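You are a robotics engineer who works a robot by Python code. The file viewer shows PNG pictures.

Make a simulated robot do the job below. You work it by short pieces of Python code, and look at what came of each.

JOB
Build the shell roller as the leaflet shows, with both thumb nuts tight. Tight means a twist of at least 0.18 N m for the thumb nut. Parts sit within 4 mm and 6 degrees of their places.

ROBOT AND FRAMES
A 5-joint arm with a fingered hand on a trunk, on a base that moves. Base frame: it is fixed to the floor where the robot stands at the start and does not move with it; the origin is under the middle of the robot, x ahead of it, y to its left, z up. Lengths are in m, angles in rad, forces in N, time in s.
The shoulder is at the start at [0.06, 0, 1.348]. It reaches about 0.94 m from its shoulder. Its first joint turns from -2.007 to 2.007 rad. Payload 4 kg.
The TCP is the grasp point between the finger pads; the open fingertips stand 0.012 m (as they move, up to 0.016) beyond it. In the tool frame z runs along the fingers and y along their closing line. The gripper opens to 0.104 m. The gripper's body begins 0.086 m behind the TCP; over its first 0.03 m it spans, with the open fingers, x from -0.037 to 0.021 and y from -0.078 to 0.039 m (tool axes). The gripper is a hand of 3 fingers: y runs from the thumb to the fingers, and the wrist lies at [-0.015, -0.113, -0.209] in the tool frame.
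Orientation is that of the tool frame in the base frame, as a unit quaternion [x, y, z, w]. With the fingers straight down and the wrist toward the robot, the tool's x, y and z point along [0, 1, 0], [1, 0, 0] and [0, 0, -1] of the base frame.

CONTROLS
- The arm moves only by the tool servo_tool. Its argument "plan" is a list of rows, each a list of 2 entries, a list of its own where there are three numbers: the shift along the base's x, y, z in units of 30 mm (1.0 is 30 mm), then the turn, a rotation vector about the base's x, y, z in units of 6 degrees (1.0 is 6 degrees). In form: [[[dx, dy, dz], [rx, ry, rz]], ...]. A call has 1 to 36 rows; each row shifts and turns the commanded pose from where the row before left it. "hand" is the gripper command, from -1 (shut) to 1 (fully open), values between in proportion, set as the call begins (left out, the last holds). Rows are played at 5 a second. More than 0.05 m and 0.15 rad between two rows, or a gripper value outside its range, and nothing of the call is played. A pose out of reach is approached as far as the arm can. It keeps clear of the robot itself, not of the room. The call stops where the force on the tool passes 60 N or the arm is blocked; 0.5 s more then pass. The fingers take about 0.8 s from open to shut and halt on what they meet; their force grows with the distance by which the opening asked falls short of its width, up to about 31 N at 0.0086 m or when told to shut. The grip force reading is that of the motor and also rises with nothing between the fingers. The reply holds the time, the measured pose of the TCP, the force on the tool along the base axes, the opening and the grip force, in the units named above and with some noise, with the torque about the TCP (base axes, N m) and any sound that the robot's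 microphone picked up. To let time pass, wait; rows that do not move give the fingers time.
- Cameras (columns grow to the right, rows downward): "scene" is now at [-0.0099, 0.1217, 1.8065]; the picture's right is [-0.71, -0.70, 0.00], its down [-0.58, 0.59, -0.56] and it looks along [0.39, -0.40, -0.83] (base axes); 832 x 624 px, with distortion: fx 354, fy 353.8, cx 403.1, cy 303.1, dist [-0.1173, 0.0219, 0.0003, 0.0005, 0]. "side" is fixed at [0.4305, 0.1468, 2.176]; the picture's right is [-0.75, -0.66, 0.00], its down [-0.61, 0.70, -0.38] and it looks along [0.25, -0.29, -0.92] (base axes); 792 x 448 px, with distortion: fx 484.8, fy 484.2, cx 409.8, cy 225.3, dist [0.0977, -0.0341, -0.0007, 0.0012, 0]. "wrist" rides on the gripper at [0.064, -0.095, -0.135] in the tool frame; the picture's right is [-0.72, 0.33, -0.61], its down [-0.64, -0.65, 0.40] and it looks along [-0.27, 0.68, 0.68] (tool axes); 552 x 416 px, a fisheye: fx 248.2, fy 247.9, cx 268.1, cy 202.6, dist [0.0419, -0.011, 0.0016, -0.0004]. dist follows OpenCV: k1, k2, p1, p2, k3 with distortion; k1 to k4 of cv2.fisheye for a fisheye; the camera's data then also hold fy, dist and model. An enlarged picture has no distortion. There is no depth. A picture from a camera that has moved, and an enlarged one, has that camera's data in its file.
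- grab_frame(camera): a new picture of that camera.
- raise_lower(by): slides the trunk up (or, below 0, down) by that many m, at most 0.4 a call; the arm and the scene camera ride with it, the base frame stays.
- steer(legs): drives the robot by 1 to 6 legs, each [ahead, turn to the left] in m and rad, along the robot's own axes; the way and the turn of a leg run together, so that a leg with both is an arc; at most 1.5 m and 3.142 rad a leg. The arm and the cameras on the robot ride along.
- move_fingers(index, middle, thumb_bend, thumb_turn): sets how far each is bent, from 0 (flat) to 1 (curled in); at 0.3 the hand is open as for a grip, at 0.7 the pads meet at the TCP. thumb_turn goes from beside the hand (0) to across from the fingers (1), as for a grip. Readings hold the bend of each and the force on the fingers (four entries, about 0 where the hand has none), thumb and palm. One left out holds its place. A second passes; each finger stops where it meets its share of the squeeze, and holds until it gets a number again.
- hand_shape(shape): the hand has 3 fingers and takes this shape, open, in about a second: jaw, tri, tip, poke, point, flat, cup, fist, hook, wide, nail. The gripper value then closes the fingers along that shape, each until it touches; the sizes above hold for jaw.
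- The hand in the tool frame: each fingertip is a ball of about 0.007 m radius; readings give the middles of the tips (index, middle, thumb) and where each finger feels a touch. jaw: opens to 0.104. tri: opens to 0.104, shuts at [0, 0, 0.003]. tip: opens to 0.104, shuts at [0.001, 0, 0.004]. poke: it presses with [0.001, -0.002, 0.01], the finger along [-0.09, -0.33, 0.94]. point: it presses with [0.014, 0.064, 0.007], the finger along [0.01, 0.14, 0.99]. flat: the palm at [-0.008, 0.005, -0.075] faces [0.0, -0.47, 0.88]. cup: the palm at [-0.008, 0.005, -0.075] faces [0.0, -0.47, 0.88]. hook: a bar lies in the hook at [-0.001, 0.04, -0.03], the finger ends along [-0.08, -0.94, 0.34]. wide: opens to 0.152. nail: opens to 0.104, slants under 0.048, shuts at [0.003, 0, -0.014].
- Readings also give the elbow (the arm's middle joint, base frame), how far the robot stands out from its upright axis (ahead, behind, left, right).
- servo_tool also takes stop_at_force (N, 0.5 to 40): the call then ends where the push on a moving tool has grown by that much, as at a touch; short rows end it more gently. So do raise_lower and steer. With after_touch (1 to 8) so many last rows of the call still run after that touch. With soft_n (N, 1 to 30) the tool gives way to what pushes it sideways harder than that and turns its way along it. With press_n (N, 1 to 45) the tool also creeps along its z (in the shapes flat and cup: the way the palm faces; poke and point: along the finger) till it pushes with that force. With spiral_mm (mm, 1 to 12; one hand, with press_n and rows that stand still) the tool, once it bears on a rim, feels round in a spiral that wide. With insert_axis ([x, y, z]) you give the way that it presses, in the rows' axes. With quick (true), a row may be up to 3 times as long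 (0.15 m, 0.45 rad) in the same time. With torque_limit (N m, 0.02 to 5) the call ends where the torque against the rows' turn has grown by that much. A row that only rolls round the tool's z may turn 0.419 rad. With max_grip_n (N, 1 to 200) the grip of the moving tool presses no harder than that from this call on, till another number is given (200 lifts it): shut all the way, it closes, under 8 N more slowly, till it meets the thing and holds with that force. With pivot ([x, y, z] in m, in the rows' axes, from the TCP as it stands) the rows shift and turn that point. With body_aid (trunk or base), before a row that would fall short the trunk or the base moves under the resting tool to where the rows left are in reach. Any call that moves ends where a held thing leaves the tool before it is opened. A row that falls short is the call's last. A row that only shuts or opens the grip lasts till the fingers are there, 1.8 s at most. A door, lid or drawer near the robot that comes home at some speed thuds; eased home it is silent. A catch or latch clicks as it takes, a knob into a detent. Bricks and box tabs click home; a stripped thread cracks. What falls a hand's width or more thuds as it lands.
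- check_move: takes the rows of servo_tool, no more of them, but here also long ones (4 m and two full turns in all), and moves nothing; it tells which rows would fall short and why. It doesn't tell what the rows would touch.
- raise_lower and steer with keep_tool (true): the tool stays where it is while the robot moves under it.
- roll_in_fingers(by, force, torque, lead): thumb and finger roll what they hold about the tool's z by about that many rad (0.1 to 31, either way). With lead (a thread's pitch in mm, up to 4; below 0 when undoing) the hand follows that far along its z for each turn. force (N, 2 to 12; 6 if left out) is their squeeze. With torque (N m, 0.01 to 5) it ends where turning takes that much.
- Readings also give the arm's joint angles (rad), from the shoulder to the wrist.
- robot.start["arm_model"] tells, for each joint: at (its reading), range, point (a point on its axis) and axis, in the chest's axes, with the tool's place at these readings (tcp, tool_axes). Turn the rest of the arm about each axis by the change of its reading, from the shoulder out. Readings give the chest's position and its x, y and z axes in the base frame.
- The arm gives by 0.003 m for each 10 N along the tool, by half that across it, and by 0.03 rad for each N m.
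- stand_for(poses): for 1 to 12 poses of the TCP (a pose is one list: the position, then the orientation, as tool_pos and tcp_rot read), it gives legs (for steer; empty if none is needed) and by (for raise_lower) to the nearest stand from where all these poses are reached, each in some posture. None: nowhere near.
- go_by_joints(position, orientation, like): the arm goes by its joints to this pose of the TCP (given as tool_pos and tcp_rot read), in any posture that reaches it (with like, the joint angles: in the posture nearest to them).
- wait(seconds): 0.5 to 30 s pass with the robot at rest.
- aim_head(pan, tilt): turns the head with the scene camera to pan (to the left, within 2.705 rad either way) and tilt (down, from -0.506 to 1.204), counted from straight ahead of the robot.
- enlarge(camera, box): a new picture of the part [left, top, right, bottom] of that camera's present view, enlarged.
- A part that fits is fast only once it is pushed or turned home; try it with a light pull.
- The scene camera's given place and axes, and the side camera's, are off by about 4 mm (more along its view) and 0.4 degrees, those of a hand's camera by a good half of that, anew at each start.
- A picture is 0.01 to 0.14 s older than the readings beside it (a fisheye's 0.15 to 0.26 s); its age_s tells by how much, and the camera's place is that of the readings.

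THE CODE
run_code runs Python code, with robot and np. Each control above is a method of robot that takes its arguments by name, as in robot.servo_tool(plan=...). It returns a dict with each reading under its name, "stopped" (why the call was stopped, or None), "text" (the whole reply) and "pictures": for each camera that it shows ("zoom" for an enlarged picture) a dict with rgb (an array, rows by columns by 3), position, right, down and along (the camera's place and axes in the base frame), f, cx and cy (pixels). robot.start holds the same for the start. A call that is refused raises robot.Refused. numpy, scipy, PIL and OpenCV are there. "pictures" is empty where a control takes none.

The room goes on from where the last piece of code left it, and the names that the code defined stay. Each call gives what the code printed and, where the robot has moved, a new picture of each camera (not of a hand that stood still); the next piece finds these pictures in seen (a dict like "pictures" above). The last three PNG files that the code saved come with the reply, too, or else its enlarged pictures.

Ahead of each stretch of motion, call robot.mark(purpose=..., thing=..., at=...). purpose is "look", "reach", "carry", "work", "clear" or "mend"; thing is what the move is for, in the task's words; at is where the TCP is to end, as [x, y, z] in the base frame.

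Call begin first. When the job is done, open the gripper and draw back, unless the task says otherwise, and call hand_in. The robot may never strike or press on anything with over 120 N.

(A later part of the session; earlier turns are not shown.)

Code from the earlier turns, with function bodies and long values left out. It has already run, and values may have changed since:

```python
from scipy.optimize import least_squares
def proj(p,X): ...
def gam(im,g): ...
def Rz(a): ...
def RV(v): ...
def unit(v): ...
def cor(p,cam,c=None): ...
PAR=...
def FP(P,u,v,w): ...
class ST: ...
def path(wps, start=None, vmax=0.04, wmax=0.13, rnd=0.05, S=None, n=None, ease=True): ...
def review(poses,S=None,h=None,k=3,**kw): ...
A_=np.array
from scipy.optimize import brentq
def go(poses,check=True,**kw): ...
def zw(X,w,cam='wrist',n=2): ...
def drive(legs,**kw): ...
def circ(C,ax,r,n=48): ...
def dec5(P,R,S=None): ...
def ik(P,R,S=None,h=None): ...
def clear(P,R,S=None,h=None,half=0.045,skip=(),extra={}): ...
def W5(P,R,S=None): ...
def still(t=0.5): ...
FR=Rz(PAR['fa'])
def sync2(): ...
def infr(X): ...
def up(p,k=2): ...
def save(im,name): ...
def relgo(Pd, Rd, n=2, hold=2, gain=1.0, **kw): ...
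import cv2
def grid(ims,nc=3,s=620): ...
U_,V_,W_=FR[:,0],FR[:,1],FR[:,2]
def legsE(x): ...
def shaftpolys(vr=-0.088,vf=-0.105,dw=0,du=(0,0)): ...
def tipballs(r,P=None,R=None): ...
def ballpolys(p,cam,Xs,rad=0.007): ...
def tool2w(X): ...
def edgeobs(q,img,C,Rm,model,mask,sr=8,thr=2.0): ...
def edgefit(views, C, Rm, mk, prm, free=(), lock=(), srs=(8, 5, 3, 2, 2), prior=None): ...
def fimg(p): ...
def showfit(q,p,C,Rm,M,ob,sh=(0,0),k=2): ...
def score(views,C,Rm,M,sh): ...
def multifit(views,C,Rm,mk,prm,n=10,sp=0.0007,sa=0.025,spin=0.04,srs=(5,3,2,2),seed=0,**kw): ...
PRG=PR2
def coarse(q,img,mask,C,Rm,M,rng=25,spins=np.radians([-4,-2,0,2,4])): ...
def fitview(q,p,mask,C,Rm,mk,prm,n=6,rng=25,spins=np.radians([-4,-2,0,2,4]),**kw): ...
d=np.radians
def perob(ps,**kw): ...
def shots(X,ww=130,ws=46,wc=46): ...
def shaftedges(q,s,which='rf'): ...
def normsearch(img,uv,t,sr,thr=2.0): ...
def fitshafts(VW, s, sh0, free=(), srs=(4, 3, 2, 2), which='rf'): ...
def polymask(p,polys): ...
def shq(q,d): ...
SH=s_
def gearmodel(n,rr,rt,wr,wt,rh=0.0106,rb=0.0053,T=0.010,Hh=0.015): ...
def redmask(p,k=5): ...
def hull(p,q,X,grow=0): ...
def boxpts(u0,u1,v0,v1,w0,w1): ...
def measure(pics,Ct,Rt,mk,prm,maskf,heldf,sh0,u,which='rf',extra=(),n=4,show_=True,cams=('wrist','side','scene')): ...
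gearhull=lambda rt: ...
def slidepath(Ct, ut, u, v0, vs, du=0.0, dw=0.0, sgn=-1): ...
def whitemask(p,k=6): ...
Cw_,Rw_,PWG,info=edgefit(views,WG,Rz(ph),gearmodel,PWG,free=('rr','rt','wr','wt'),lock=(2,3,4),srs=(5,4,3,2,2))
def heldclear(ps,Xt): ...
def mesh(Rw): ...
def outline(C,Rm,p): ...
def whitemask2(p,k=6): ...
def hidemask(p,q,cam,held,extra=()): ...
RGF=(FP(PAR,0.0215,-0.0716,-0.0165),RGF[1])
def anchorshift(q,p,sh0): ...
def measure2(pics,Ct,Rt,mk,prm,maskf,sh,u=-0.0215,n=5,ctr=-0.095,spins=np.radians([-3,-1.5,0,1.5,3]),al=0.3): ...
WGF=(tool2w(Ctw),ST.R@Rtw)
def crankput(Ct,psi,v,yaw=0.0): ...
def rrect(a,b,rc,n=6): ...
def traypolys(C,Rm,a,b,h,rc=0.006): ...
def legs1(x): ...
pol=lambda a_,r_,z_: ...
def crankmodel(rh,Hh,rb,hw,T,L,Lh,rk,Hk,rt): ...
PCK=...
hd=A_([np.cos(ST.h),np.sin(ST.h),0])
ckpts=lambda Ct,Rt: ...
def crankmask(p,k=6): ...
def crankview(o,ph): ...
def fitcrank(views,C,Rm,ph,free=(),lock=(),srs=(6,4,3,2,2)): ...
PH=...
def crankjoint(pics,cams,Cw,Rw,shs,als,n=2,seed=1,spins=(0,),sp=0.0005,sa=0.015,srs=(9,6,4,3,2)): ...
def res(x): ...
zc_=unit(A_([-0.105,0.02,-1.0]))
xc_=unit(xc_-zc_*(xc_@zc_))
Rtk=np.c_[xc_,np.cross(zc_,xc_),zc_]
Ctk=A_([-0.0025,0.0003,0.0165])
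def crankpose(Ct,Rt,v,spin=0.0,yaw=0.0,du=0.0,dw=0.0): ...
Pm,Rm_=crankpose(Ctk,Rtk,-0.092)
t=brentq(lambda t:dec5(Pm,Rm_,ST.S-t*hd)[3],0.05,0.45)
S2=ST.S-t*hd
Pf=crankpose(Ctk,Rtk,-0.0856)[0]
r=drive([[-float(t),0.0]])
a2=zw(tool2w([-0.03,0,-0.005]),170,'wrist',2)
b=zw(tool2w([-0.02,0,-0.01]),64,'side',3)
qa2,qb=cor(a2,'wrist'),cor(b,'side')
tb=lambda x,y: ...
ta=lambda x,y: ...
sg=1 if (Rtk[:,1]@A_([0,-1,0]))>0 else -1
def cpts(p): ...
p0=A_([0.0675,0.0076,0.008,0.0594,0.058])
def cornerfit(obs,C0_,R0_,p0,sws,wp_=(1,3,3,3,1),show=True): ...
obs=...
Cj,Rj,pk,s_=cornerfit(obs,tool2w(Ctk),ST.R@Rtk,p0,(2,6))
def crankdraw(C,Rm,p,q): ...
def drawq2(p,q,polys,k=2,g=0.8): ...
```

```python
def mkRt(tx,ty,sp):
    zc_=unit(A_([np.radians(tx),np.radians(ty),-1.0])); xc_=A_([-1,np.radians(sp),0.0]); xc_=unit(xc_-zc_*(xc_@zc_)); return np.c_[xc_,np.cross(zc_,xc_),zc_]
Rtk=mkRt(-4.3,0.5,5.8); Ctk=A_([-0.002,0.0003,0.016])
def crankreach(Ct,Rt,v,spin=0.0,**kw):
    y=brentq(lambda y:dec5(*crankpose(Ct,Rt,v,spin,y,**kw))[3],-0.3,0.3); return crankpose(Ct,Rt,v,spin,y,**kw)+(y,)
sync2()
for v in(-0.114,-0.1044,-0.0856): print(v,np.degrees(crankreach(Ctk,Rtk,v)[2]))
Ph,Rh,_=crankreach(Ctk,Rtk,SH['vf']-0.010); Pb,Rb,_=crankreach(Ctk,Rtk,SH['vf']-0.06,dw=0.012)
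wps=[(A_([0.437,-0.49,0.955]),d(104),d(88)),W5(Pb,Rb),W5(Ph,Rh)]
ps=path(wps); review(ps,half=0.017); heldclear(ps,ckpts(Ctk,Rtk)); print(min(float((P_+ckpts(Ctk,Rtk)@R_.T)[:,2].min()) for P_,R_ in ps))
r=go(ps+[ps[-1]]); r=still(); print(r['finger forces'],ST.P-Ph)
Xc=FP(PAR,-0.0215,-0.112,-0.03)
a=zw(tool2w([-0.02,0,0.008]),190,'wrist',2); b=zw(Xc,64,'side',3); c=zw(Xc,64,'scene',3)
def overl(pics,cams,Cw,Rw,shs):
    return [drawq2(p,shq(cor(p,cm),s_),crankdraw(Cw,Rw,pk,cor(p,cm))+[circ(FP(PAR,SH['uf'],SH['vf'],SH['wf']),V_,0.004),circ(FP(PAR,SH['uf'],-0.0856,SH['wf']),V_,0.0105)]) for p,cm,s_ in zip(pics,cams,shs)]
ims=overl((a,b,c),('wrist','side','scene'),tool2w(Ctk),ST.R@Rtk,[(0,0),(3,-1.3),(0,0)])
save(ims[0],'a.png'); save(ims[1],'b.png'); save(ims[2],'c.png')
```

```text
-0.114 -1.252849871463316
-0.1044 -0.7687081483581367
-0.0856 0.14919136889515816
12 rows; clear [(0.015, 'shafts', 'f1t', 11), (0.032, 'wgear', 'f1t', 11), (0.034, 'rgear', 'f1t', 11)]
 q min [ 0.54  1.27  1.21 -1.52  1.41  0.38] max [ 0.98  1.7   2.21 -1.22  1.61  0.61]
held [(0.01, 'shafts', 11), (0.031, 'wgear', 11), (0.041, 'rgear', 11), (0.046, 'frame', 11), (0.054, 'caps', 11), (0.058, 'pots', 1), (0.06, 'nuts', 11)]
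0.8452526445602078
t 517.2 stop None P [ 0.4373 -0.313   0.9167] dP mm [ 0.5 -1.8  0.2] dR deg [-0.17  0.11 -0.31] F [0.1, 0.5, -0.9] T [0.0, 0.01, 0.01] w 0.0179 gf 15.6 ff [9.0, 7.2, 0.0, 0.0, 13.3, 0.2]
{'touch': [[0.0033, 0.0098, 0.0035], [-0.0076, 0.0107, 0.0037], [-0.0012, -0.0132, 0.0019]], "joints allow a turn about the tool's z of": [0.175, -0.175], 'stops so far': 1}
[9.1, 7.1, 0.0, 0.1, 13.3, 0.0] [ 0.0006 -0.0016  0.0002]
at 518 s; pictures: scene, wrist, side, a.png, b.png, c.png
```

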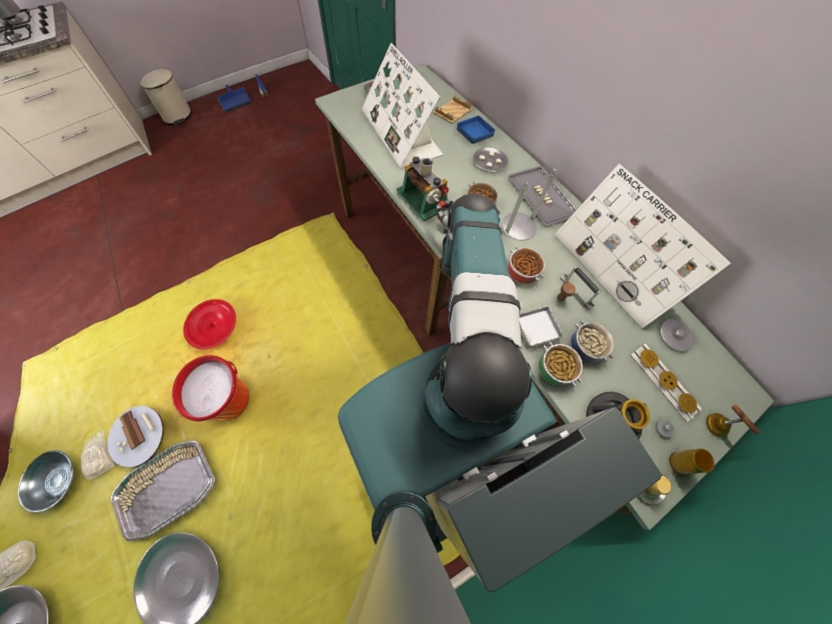

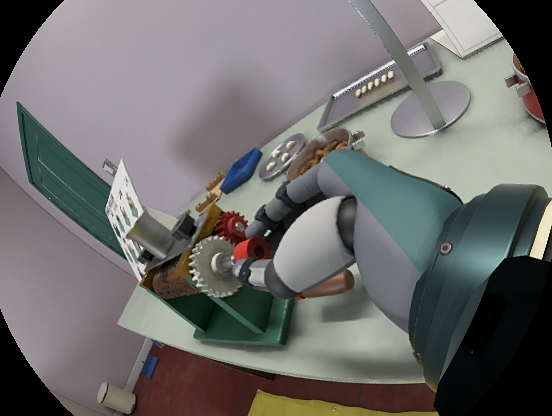

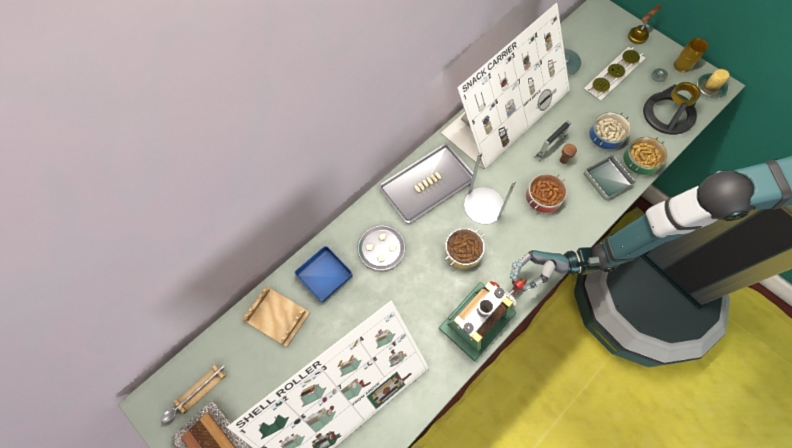

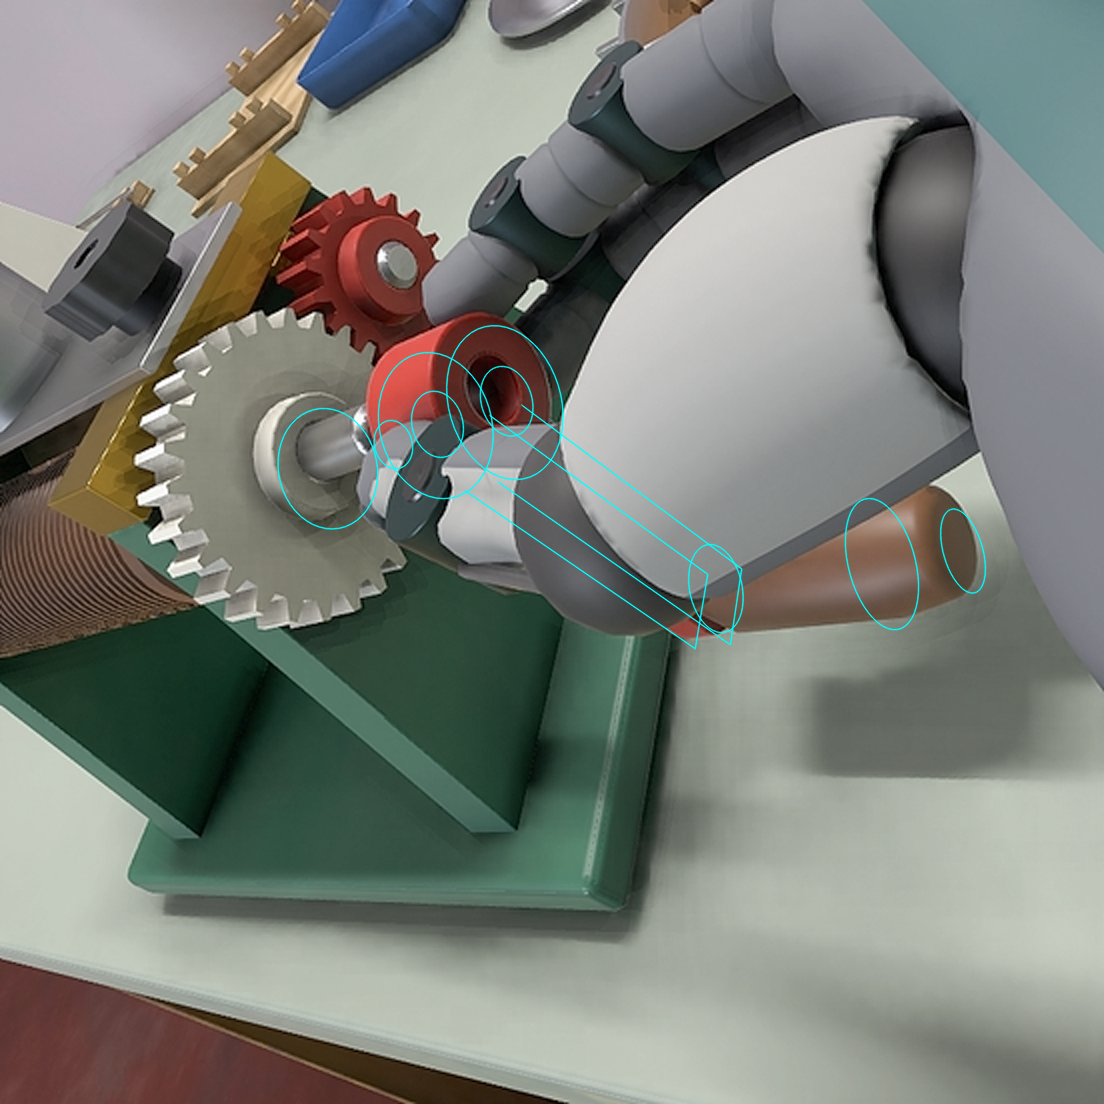

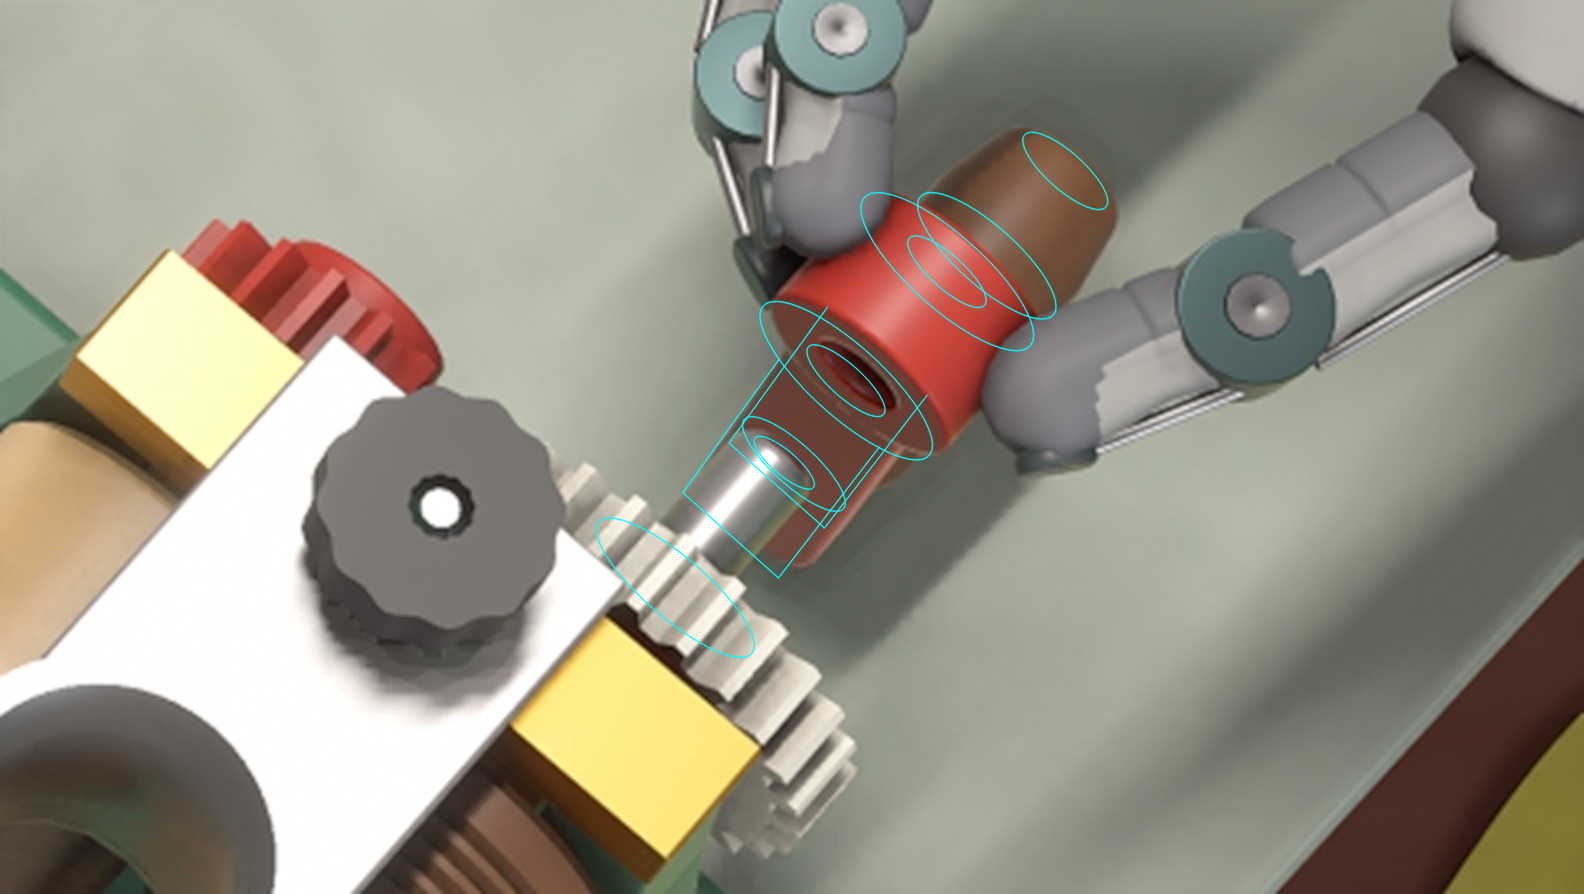

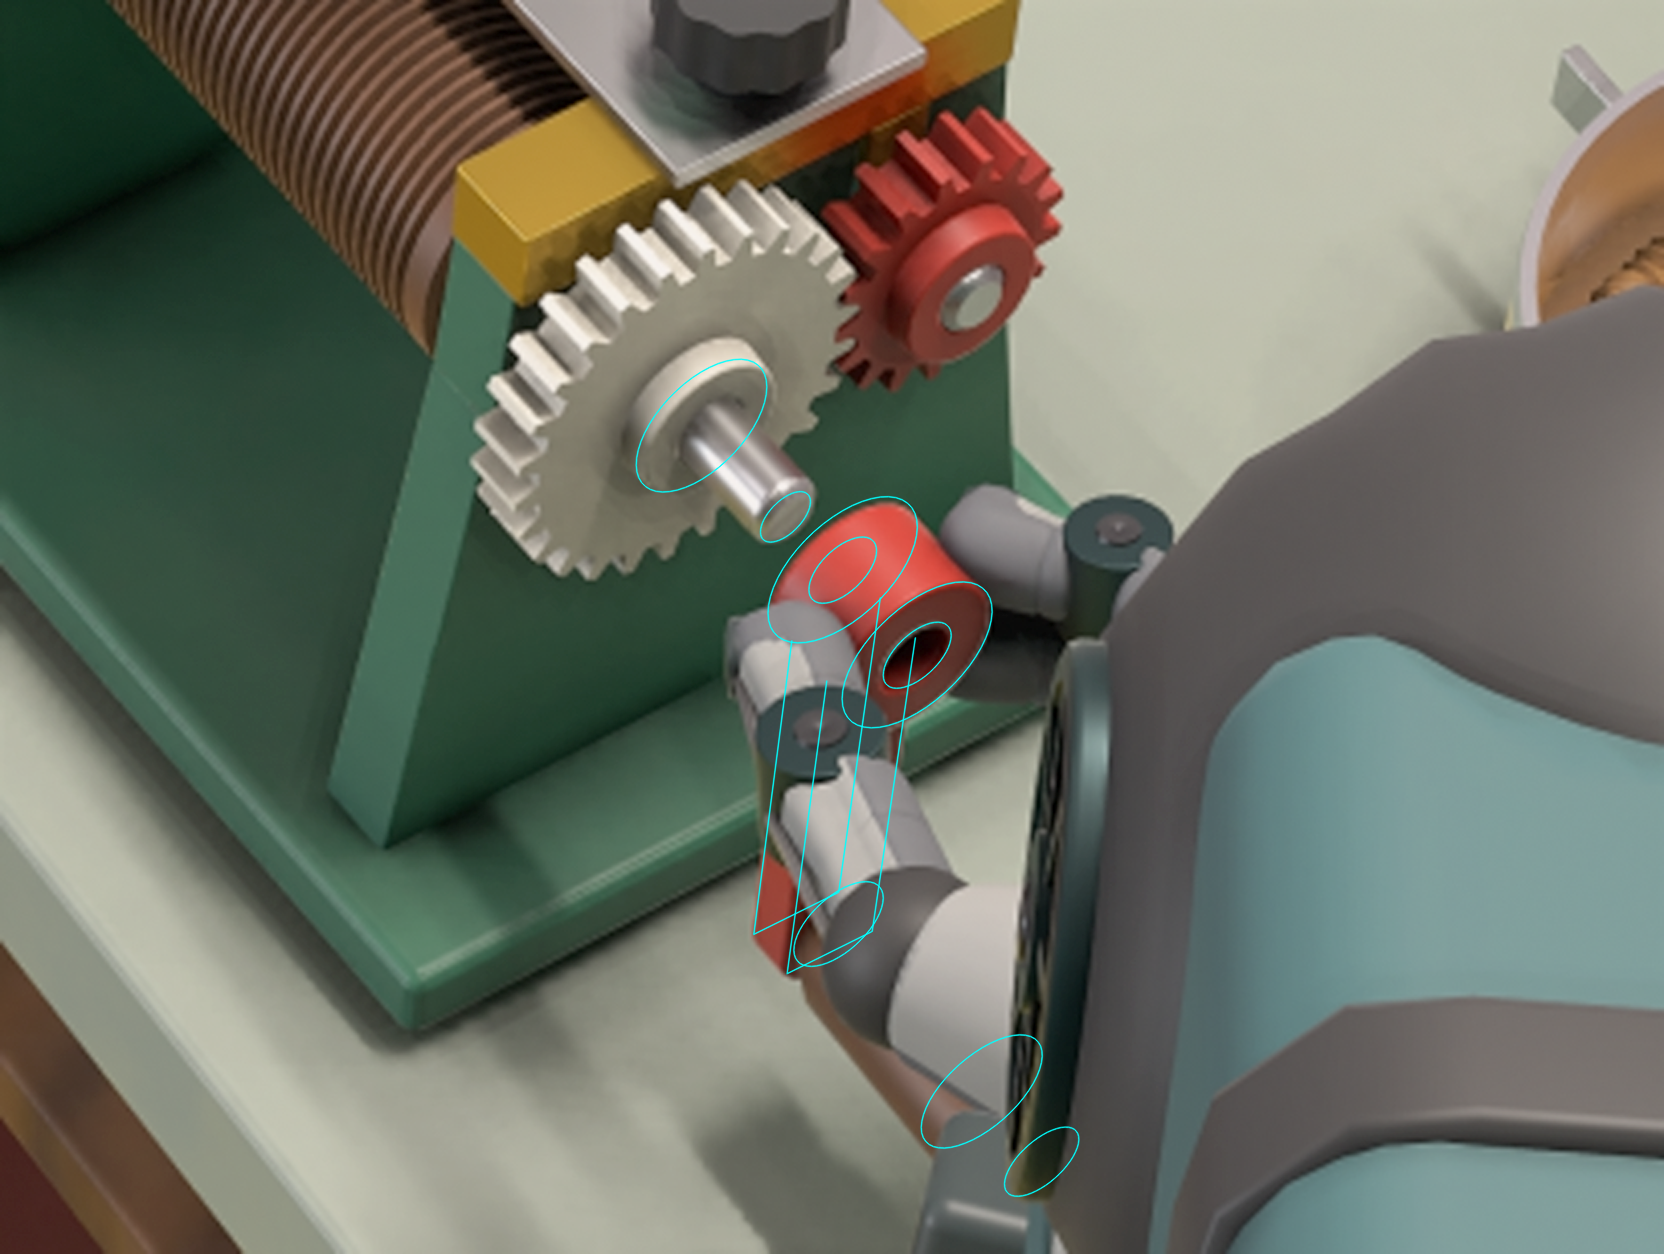

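```python
def squareR(Rm):
    x=unit(Rm[:,0]-V_*(Rm[:,0]@V_)); return np.c_[x,np.cross(-V_,x),-V_]
WGA=[FP(PAR,SH['uf'],-0.0706,SH['wf']),squareR(WGF[1])]; RGA=[FP(PAR,0.0215,-0.0712,-0.0165),squareR(RGF[1])]
def regview(p,cm,s0,which='wr'):
    q=cor(p,cm); img=fimg(p); s_=A_(s0).astype(float); parts=[]
    if 'w' in which: parts.append((WGA,gearmodel(**PWG),whitemask2(p)))
    if 'r' in which: parts.append((RGA,gearmodel(**PRG),redmask(p)))
    for sr in(6,4,3,2,2):
        A=[];b_=[];per=[]
        for (C,Rm),M,mask in parts:
            idx,m,nn=edgeobs(shq(q,s_),img,C,Rm,M,mask,sr); A.append(nn); b_.append(((m-proj(shq(q,s_),C+M[0][idx]@Rm.T))*nn).sum(1))
        for A1,b1 in zip(A,b_): per.append(s_+least_squares(lambda x:A1@x-b1,[0,0],loss='cauchy',f_scale=0.4).x)
        A=np.vstack(A); b_=np.concatenate(b_); so=least_squares(lambda x:A@x-b_,[0,0],loss='cauchy',f_scale=0.5); s_=s_+so.x
    print(cm,s_.round(1),'each',np.round(per,1).tolist(),len(b_),'med %.2f'%np.median(np.abs(so.fun))); return s_
shs=[regview(a,'wrist',(-6,-7)),regview(b,'side',(3,-1.3)),regview(c,'scene',(1.5,0))]
qa,qb,qc=[shq(cor(p,cm),s_) for p,cm,s_ in zip((a,b,c),('wrist','side','scene'),shs)]
h_=lambda x,y:((x+0.5)/2-0.5,(y+0.5)/2-0.5)
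obs=[(qa,0,'bo',h_(494,388)),(qa,0,'ht',h_(954,542)),(qa,0,'eT0',h_(688,640)),(qb,1,'bi',h_(859,374)),(qb,1,'eT0',h_(798,569)),(qc,2,'bo',h_(918,657)),(qc,2,'eT0',h_(754,938)),(qc,2,'eT1',h_(790,979))]
Cj,Rj,pk2,s_=cornerfit(obs,tool2w(Ctk),ST.R@Rtk,pk,(0.3,0.3,0.3),wp_=(2,3,3,3,2))
def rep(C,Rm):
    f=infr(C); print('offset du,dw mm',np.round([(f[0]-SH['uf'])*1e3,(f[2]-SH['wf'])*1e3],2),'v %.4f'%f[1],'tilt u,w deg',np.degrees(FR.T@-Rm[:,2])[[0,2]].round(2),'hang toward back deg %.1f'%np.degrees(Rm[:,0]@U_))
rep(Cj,Rj)
vw=[(q,fimg(p),crankmask(p),0.02) for q,p in zip((qa,qb,qc),(a,b,c))]
PCK.update(L=0.0667,hw=0.0073)
o=fitcrank(vw,Cj,Rj,PH,srs=(4,3,2,2)); rep(o[0],o[1]); print(o[3]['n'],o[3]['med'],o[3]['sh'])
ims=overl((a,b,c),('wrist','side','scene'),o[0],o[1],shs)
save(ims[0][150:750,230:1030],'a.png'); save(ims[1][80:680,520:1220],'b.png'); save(ims[2][300:1220,560:1160],'c.png')
```

```text
wrist [-3.5 -7.9] each [[-3.3, -8.0], [-3.8, -6.8]] 521 med 0.50
side [ 5.8 -4.8] each [[6.4, -4.8], [5.3, -4.3]] 205 med 0.59
scene [3.7 2.6] each [[4.0, 2.7], [2.6, 2.8]] 630 med 0.48
res [-0.2 -0.4  0.1  0.1 -1.  -1.4  0.1  0.4  0.1  1.   0.3  0.1  1.1  1.1 -0.5  0.3] dims [0.0662 0.007  0.0081 0.0595 0.0569] sh [ 0.2  0.3 -0.  -0.3 -0.2 -0.3]
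offset du,dw mm [-0.04  1.14] v -0.1161 tilt u,w deg [ 2.41 -0.76] hang toward back deg -0.5
offset du,dw mm [-0.37  0.94] v -0.1160 tilt u,w deg [ 2.04 -0.56] hang toward back deg -0.9
[117, 101, 140] 0.47 [[0.0, -0.0], [-0.0, -0.0], [-0.0, 0.0]]
at 518 s; pictures: a.png, b.png, c.png
```

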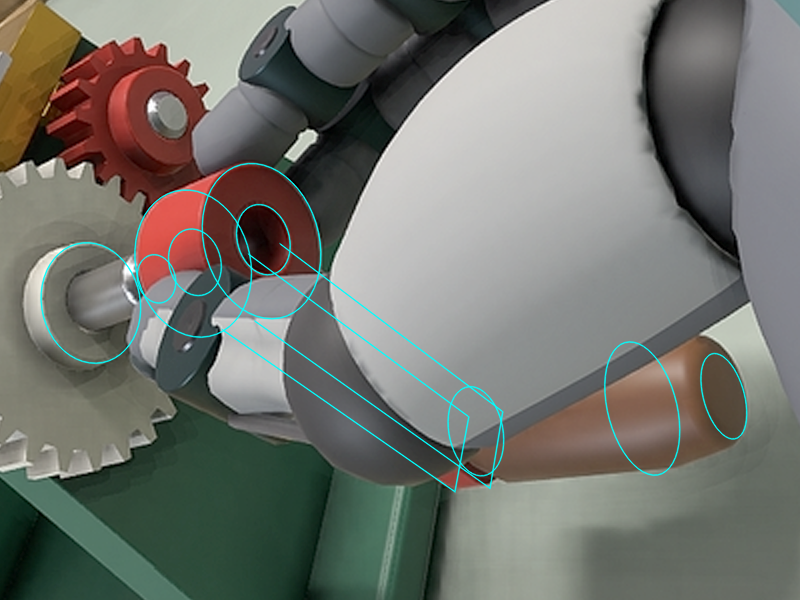

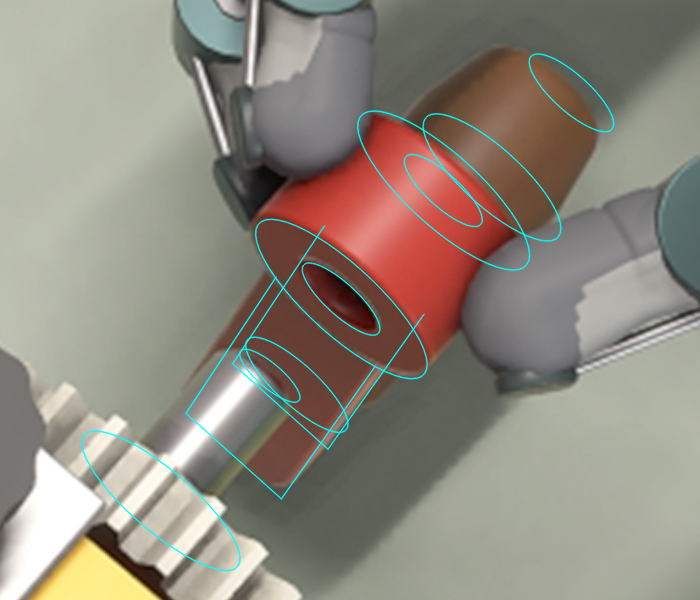

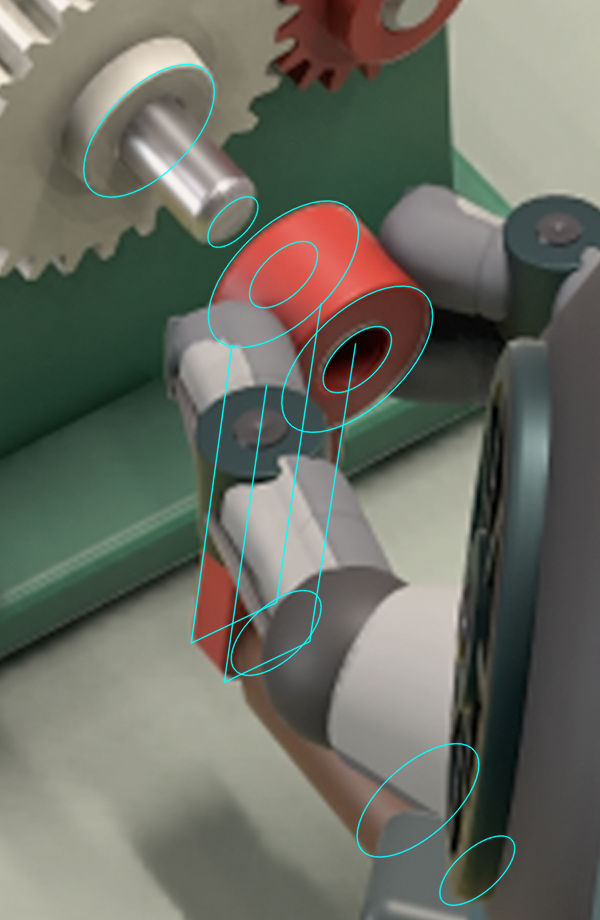

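```python
Cj=(Cj+o[0])/2; Rj=Rz(np.radians(0.7))@o[1]
Ctk,Rtk=ST.R.T@(Cj-ST.P),ST.R.T@Rj; print(Ctk,np.degrees(Rtk[:,2]),np.degrees(Rtk[:,0]))
for v in(-0.1074,-0.1044,-0.0856): print(v,np.degrees(crankreach(Ctk,Rtk,v)[2]))
Pd,Rd,_=crankreach(Ctk,Rtk,SH['vf']-0.003); print(Pd-ST.P)
r=relgo(Pd,Rd,n=3,hold=1); r=still(); print(ST.P-Pd,r['finger forces'])
def crankmeasure(Ct,Rt,shs,v=-0.106):
    Xc=FP(PAR,-0.0215,v,-0.03); pics=(zw(tool2w([-0.02,0,0.008]),190,'wrist',2),zw(Xc,64,'side',3),zw(Xc,64,'scene',3)); cams=('wrist','side','scene')
    shs=[regview(p,cm,s_) for p,cm,s_ in zip(pics,cams,shs)]
    vw=[(shq(cor(p,cm),s_),fimg(p),crankmask(p),0.02) for p,cm,s_ in zip(pics,cams,shs)]; rg=np.random.default_rng(0)
    os_=[fitcrank(vw,tool2w(Ct)+min(i,1)*rg.normal(0,0.0007,3),ST.R@Rt,PH,srs=(7,5,3,2,2)) for i in range(6)]; os_.sort(key=lambda o:-o[3]['score']); o=os_[0]; print([round(k[3]['score']) for k in os_],o[3]['n'],o[3]['med']); rep(o[0],o[1])
    ims=overl(pics,cams,o[0],o[1],shs); save(grid([ims[0][150:850,230:930],ims[1][50:750,480:1180],ims[2][250:1150,450:1350]],3,660),'a.png')
    return ST.R.T@(o[0]-ST.P),ST.R.T@o[1],shs,pics
Ct3,Rt3,shs,pics=crankmeasure(Ctk,Rtk,shs)
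```

```text
[-0.0012 -0.0008  0.0159] [ -3.8803   0.7037 -57.1599] [-56.9406   5.0153   3.9271]
-0.1074 -0.791090448981156
-0.1044 -0.6398208888409362
-0.0856 0.2848607405381208
[ 0.0006  0.0086 -0.0012]
t 518.6 stop None P [ 0.4373 -0.3027  0.9163] dP mm [-0.1 -0.1  1. ] dR deg [-0.26  0.16 -0.04] F [0.2, 0.0, -0.1] T [0.01, -0.02, -0.04] w 0.0179 gf 16.5 ff [9.1, 7.1, 0.0, 0.1, 13.4, 0.0]
{'touch': [[0.0038, 0.0097, 0.0034], [-0.0081, 0.0099, 0.0035], [-0.0013, -0.0129, 0.0014]], "joints allow a turn about the tool's z of": [0.175, -0.175], 'stops so far': 1}
[-0.0005  0.0014  0.0008] [9.0, 7.2, 0.0, 0.0, 13.3, 0.0]
wrist [-1.9 -6.5] each [[-1.8, -6.7], [-2.1, -5.7]] 490 med 0.26
side [ 4.5 -7.8] each [[4.5, -7.9], [4.4, -6.1]] 209 med 0.26
scene [3.7 2.5] each [[3.8, 2.5], [2.6, 2.6]] 620 med 0.26
[202, 201, 200, 198, 197, 193] [120, 91, 137] 0.39
offset du,dw mm [-1.1  -1.25] v -0.1070 tilt u,w deg [ 0.43 -0.07] hang toward back deg -0.2
at 519 s; pictures: scene, wrist, side, a.png
```

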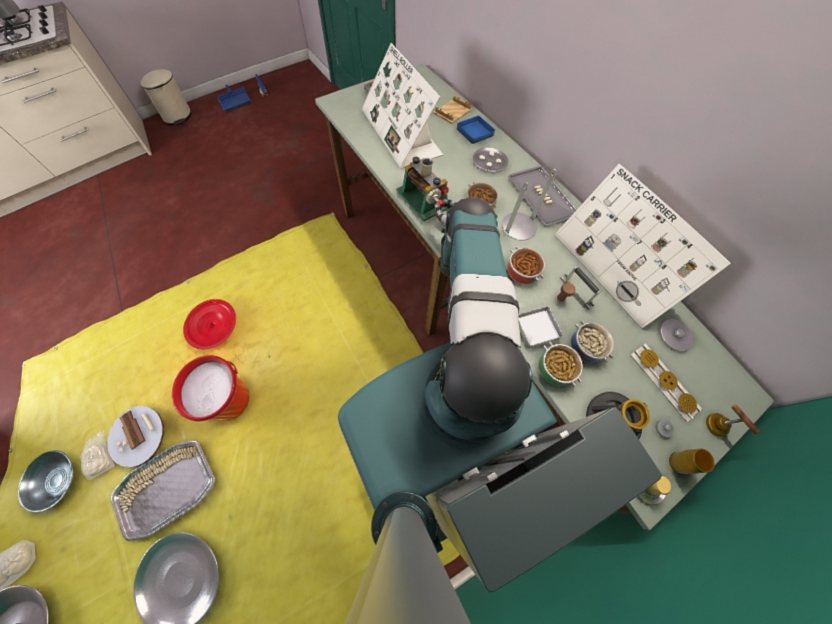

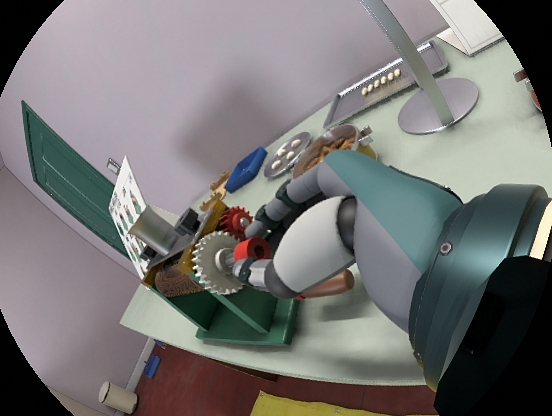

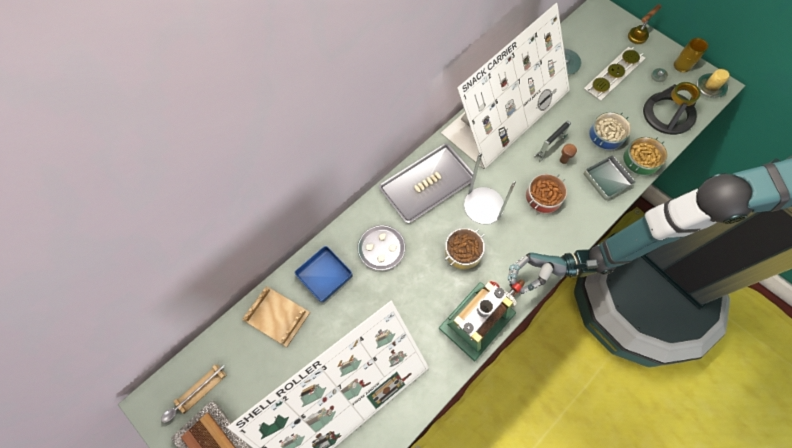

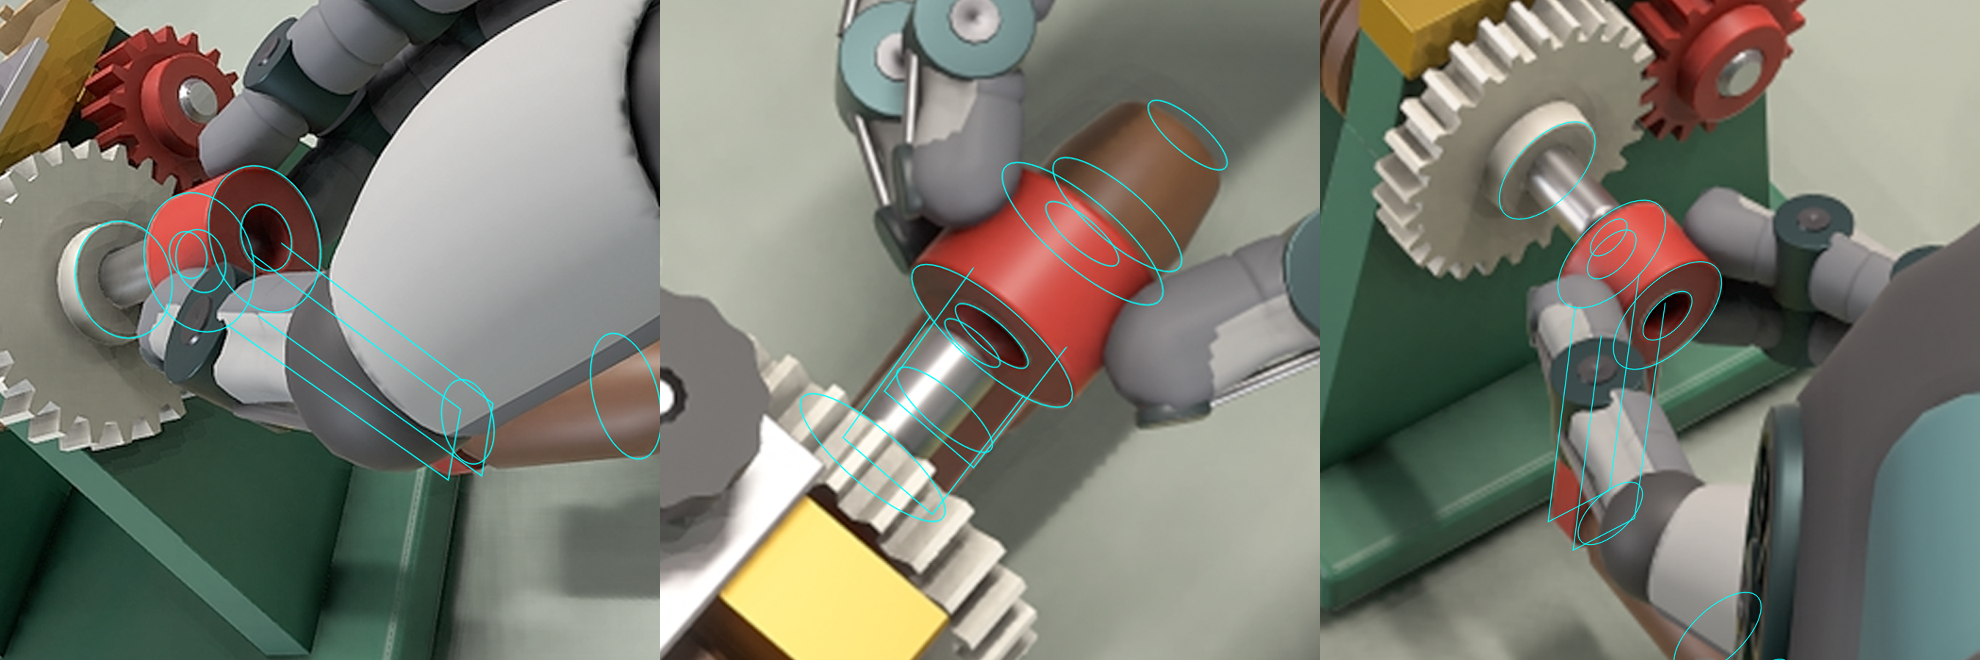

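```python
zb=zw(FP(PAR,-0.022,-0.104,-0.0167),26,'side',4); s0=A_([3.0,-1.3])*64/26
q=shq(cor(zb,'side'),s0); X,T_,tag=shaftedges(q,SH,'f'); im=drawq2(zb,q,[circ(tool2w(Ct3),ST.R@Rt3[:,2],0.0053)],g=0.7)
for x,y in (proj(q,X)+0.5)*2-0.5: cv2.circle(im,(int(x*16),int(y*16)),28,(255,255,0),-1,cv2.LINE_AA,4)
save(im,'a.png')
zc=zw(FP(PAR,-0.022,-0.104,-0.0167),26,'scene',4); q=shq(cor(zc,'scene'),shs[2]*64/26); X,T_,tag=shaftedges(q,SH,'f'); im=drawq2(zc,q,crankdraw(tool2w(Ct3),ST.R@Rt3,pk,q)[:4],g=0.7)
for x,y in (proj(q,X)+0.5)*2-0.5: cv2.circle(im,(int(x*16),int(y*16)),28,(255,255,0),-1,cv2.LINE_AA,4)
save(im,'b.png')
```

```text
at 519 s; pictures: a.png, b.png
```

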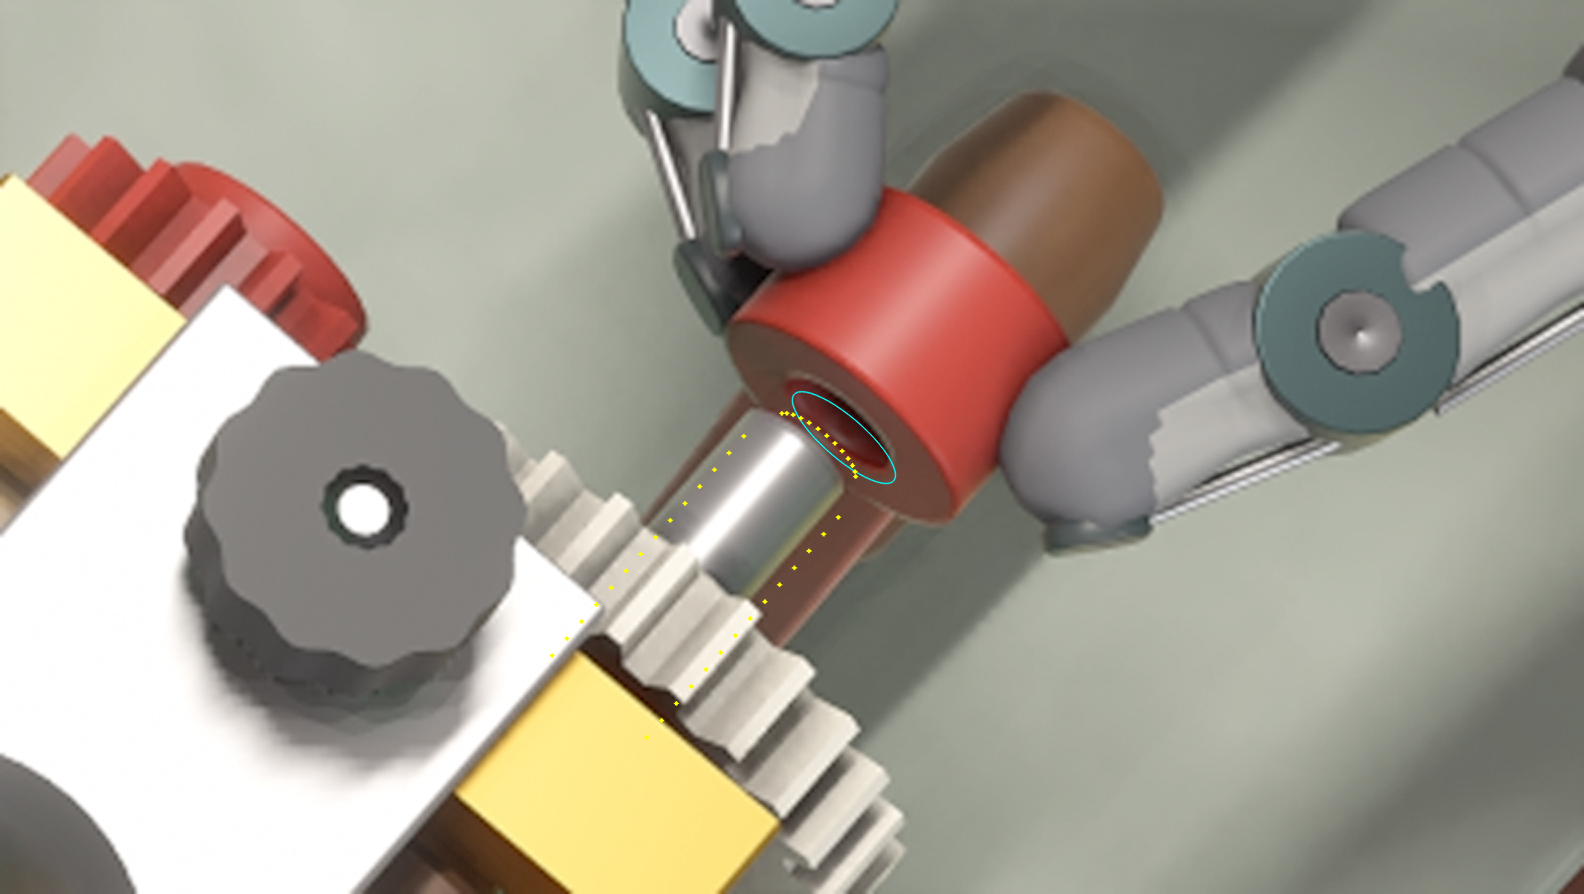

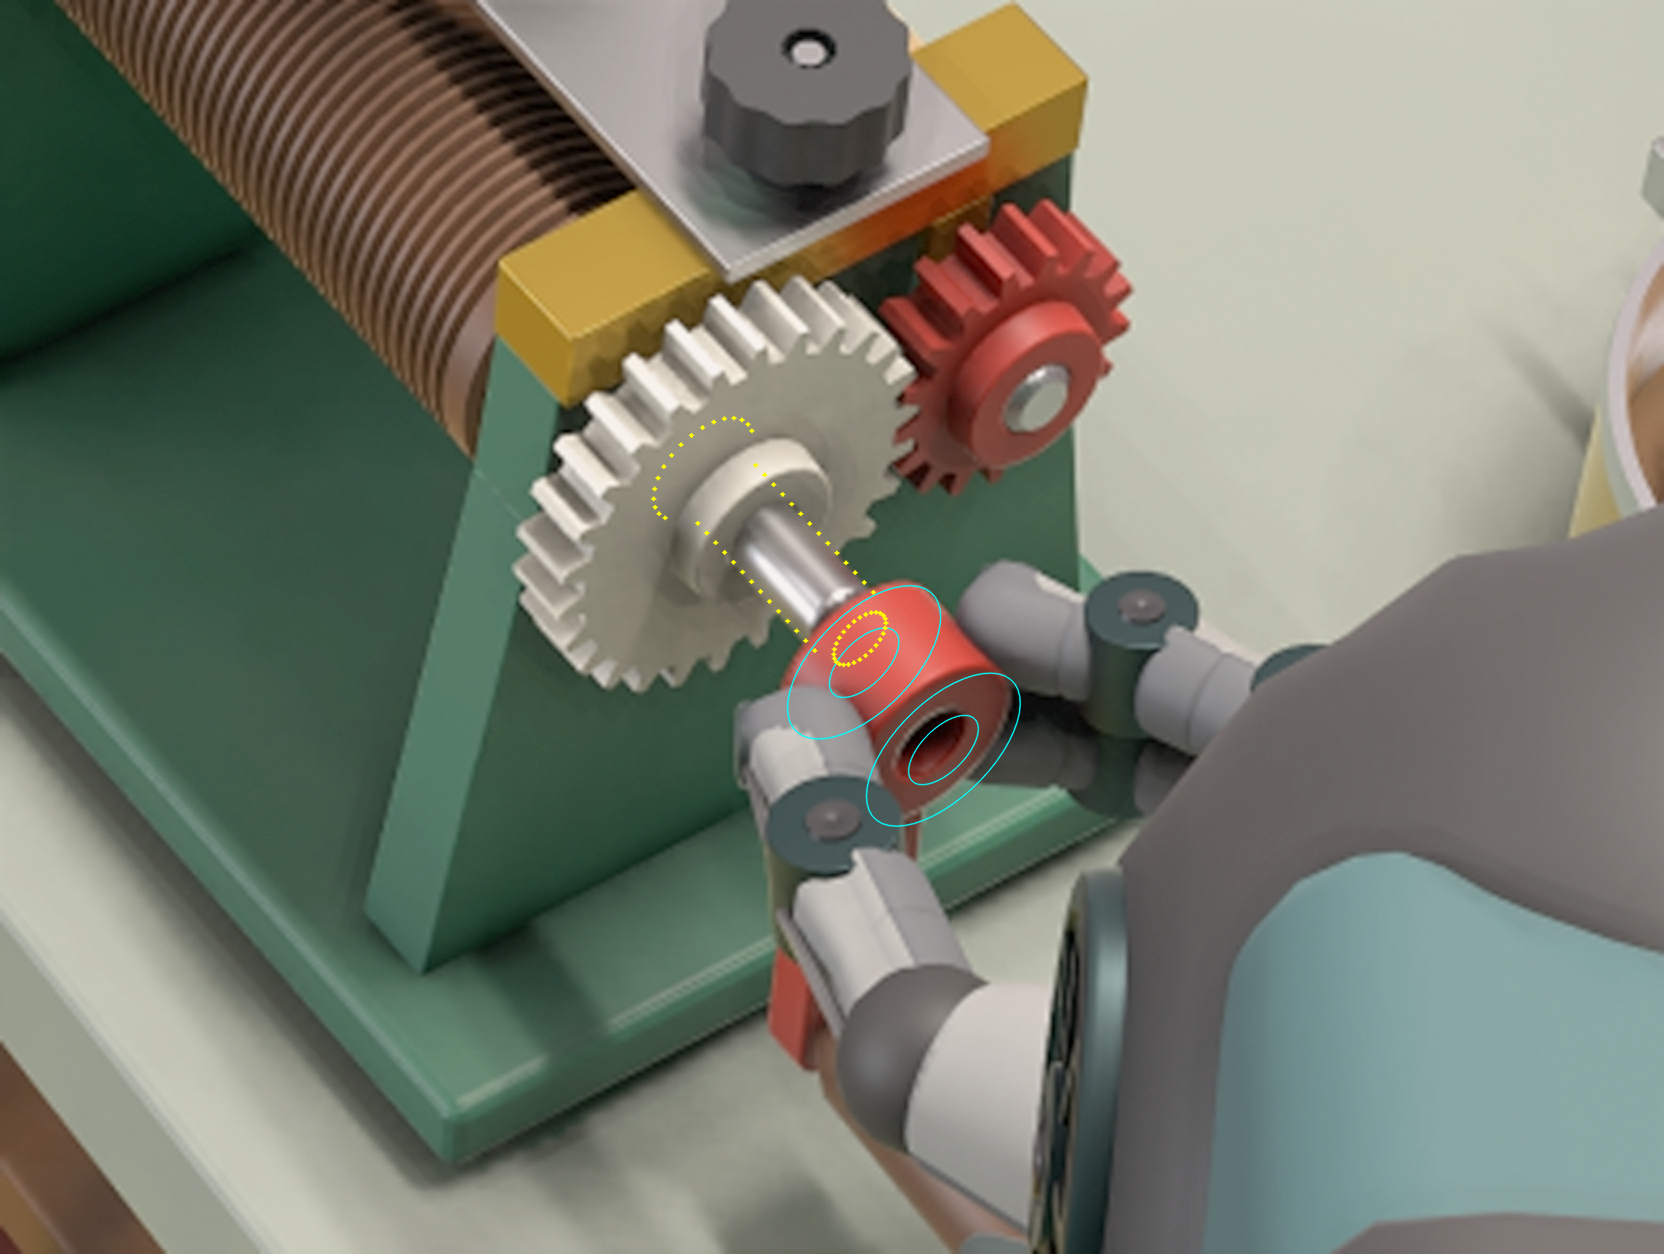

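```python
import inspect
X=FP(PAR,SH['uf'],SH['vf'],SH['wf'])
a,b,c=shots(X,150,60,60)
save(grid([a['rgb'],b['rgb'],c['rgb']],3,0.8) if False else a['rgb'],'a.png') if False else None
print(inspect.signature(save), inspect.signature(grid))
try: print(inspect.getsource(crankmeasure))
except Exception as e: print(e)
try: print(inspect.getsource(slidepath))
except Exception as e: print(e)
C=ST.P+ST.R@Ct3
print('crank in frame',infr(C))
```

```text
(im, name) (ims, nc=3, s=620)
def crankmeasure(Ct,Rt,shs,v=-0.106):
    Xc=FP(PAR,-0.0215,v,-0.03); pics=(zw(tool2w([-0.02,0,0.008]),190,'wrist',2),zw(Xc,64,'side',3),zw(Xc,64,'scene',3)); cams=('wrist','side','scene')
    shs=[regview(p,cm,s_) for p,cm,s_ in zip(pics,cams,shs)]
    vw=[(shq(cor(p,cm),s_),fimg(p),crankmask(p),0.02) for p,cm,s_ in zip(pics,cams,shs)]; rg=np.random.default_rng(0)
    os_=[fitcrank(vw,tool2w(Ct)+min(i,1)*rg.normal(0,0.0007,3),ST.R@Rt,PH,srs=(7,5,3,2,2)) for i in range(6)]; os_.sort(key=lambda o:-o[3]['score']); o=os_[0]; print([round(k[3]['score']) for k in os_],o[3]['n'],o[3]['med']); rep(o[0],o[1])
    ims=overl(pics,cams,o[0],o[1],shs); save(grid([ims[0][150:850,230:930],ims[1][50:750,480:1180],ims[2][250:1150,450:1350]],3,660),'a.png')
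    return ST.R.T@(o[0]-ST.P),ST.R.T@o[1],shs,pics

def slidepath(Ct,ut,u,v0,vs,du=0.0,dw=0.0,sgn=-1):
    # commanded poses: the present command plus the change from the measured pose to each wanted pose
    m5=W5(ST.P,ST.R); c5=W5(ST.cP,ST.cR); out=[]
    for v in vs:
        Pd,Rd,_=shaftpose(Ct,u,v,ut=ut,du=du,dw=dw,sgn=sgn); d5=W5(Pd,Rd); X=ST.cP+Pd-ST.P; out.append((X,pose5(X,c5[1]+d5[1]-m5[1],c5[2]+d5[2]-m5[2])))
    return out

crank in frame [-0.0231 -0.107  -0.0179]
at 519 s; pictures: 1554_zoom.png, 1555_zoom.png, 1556_zoom.png
```

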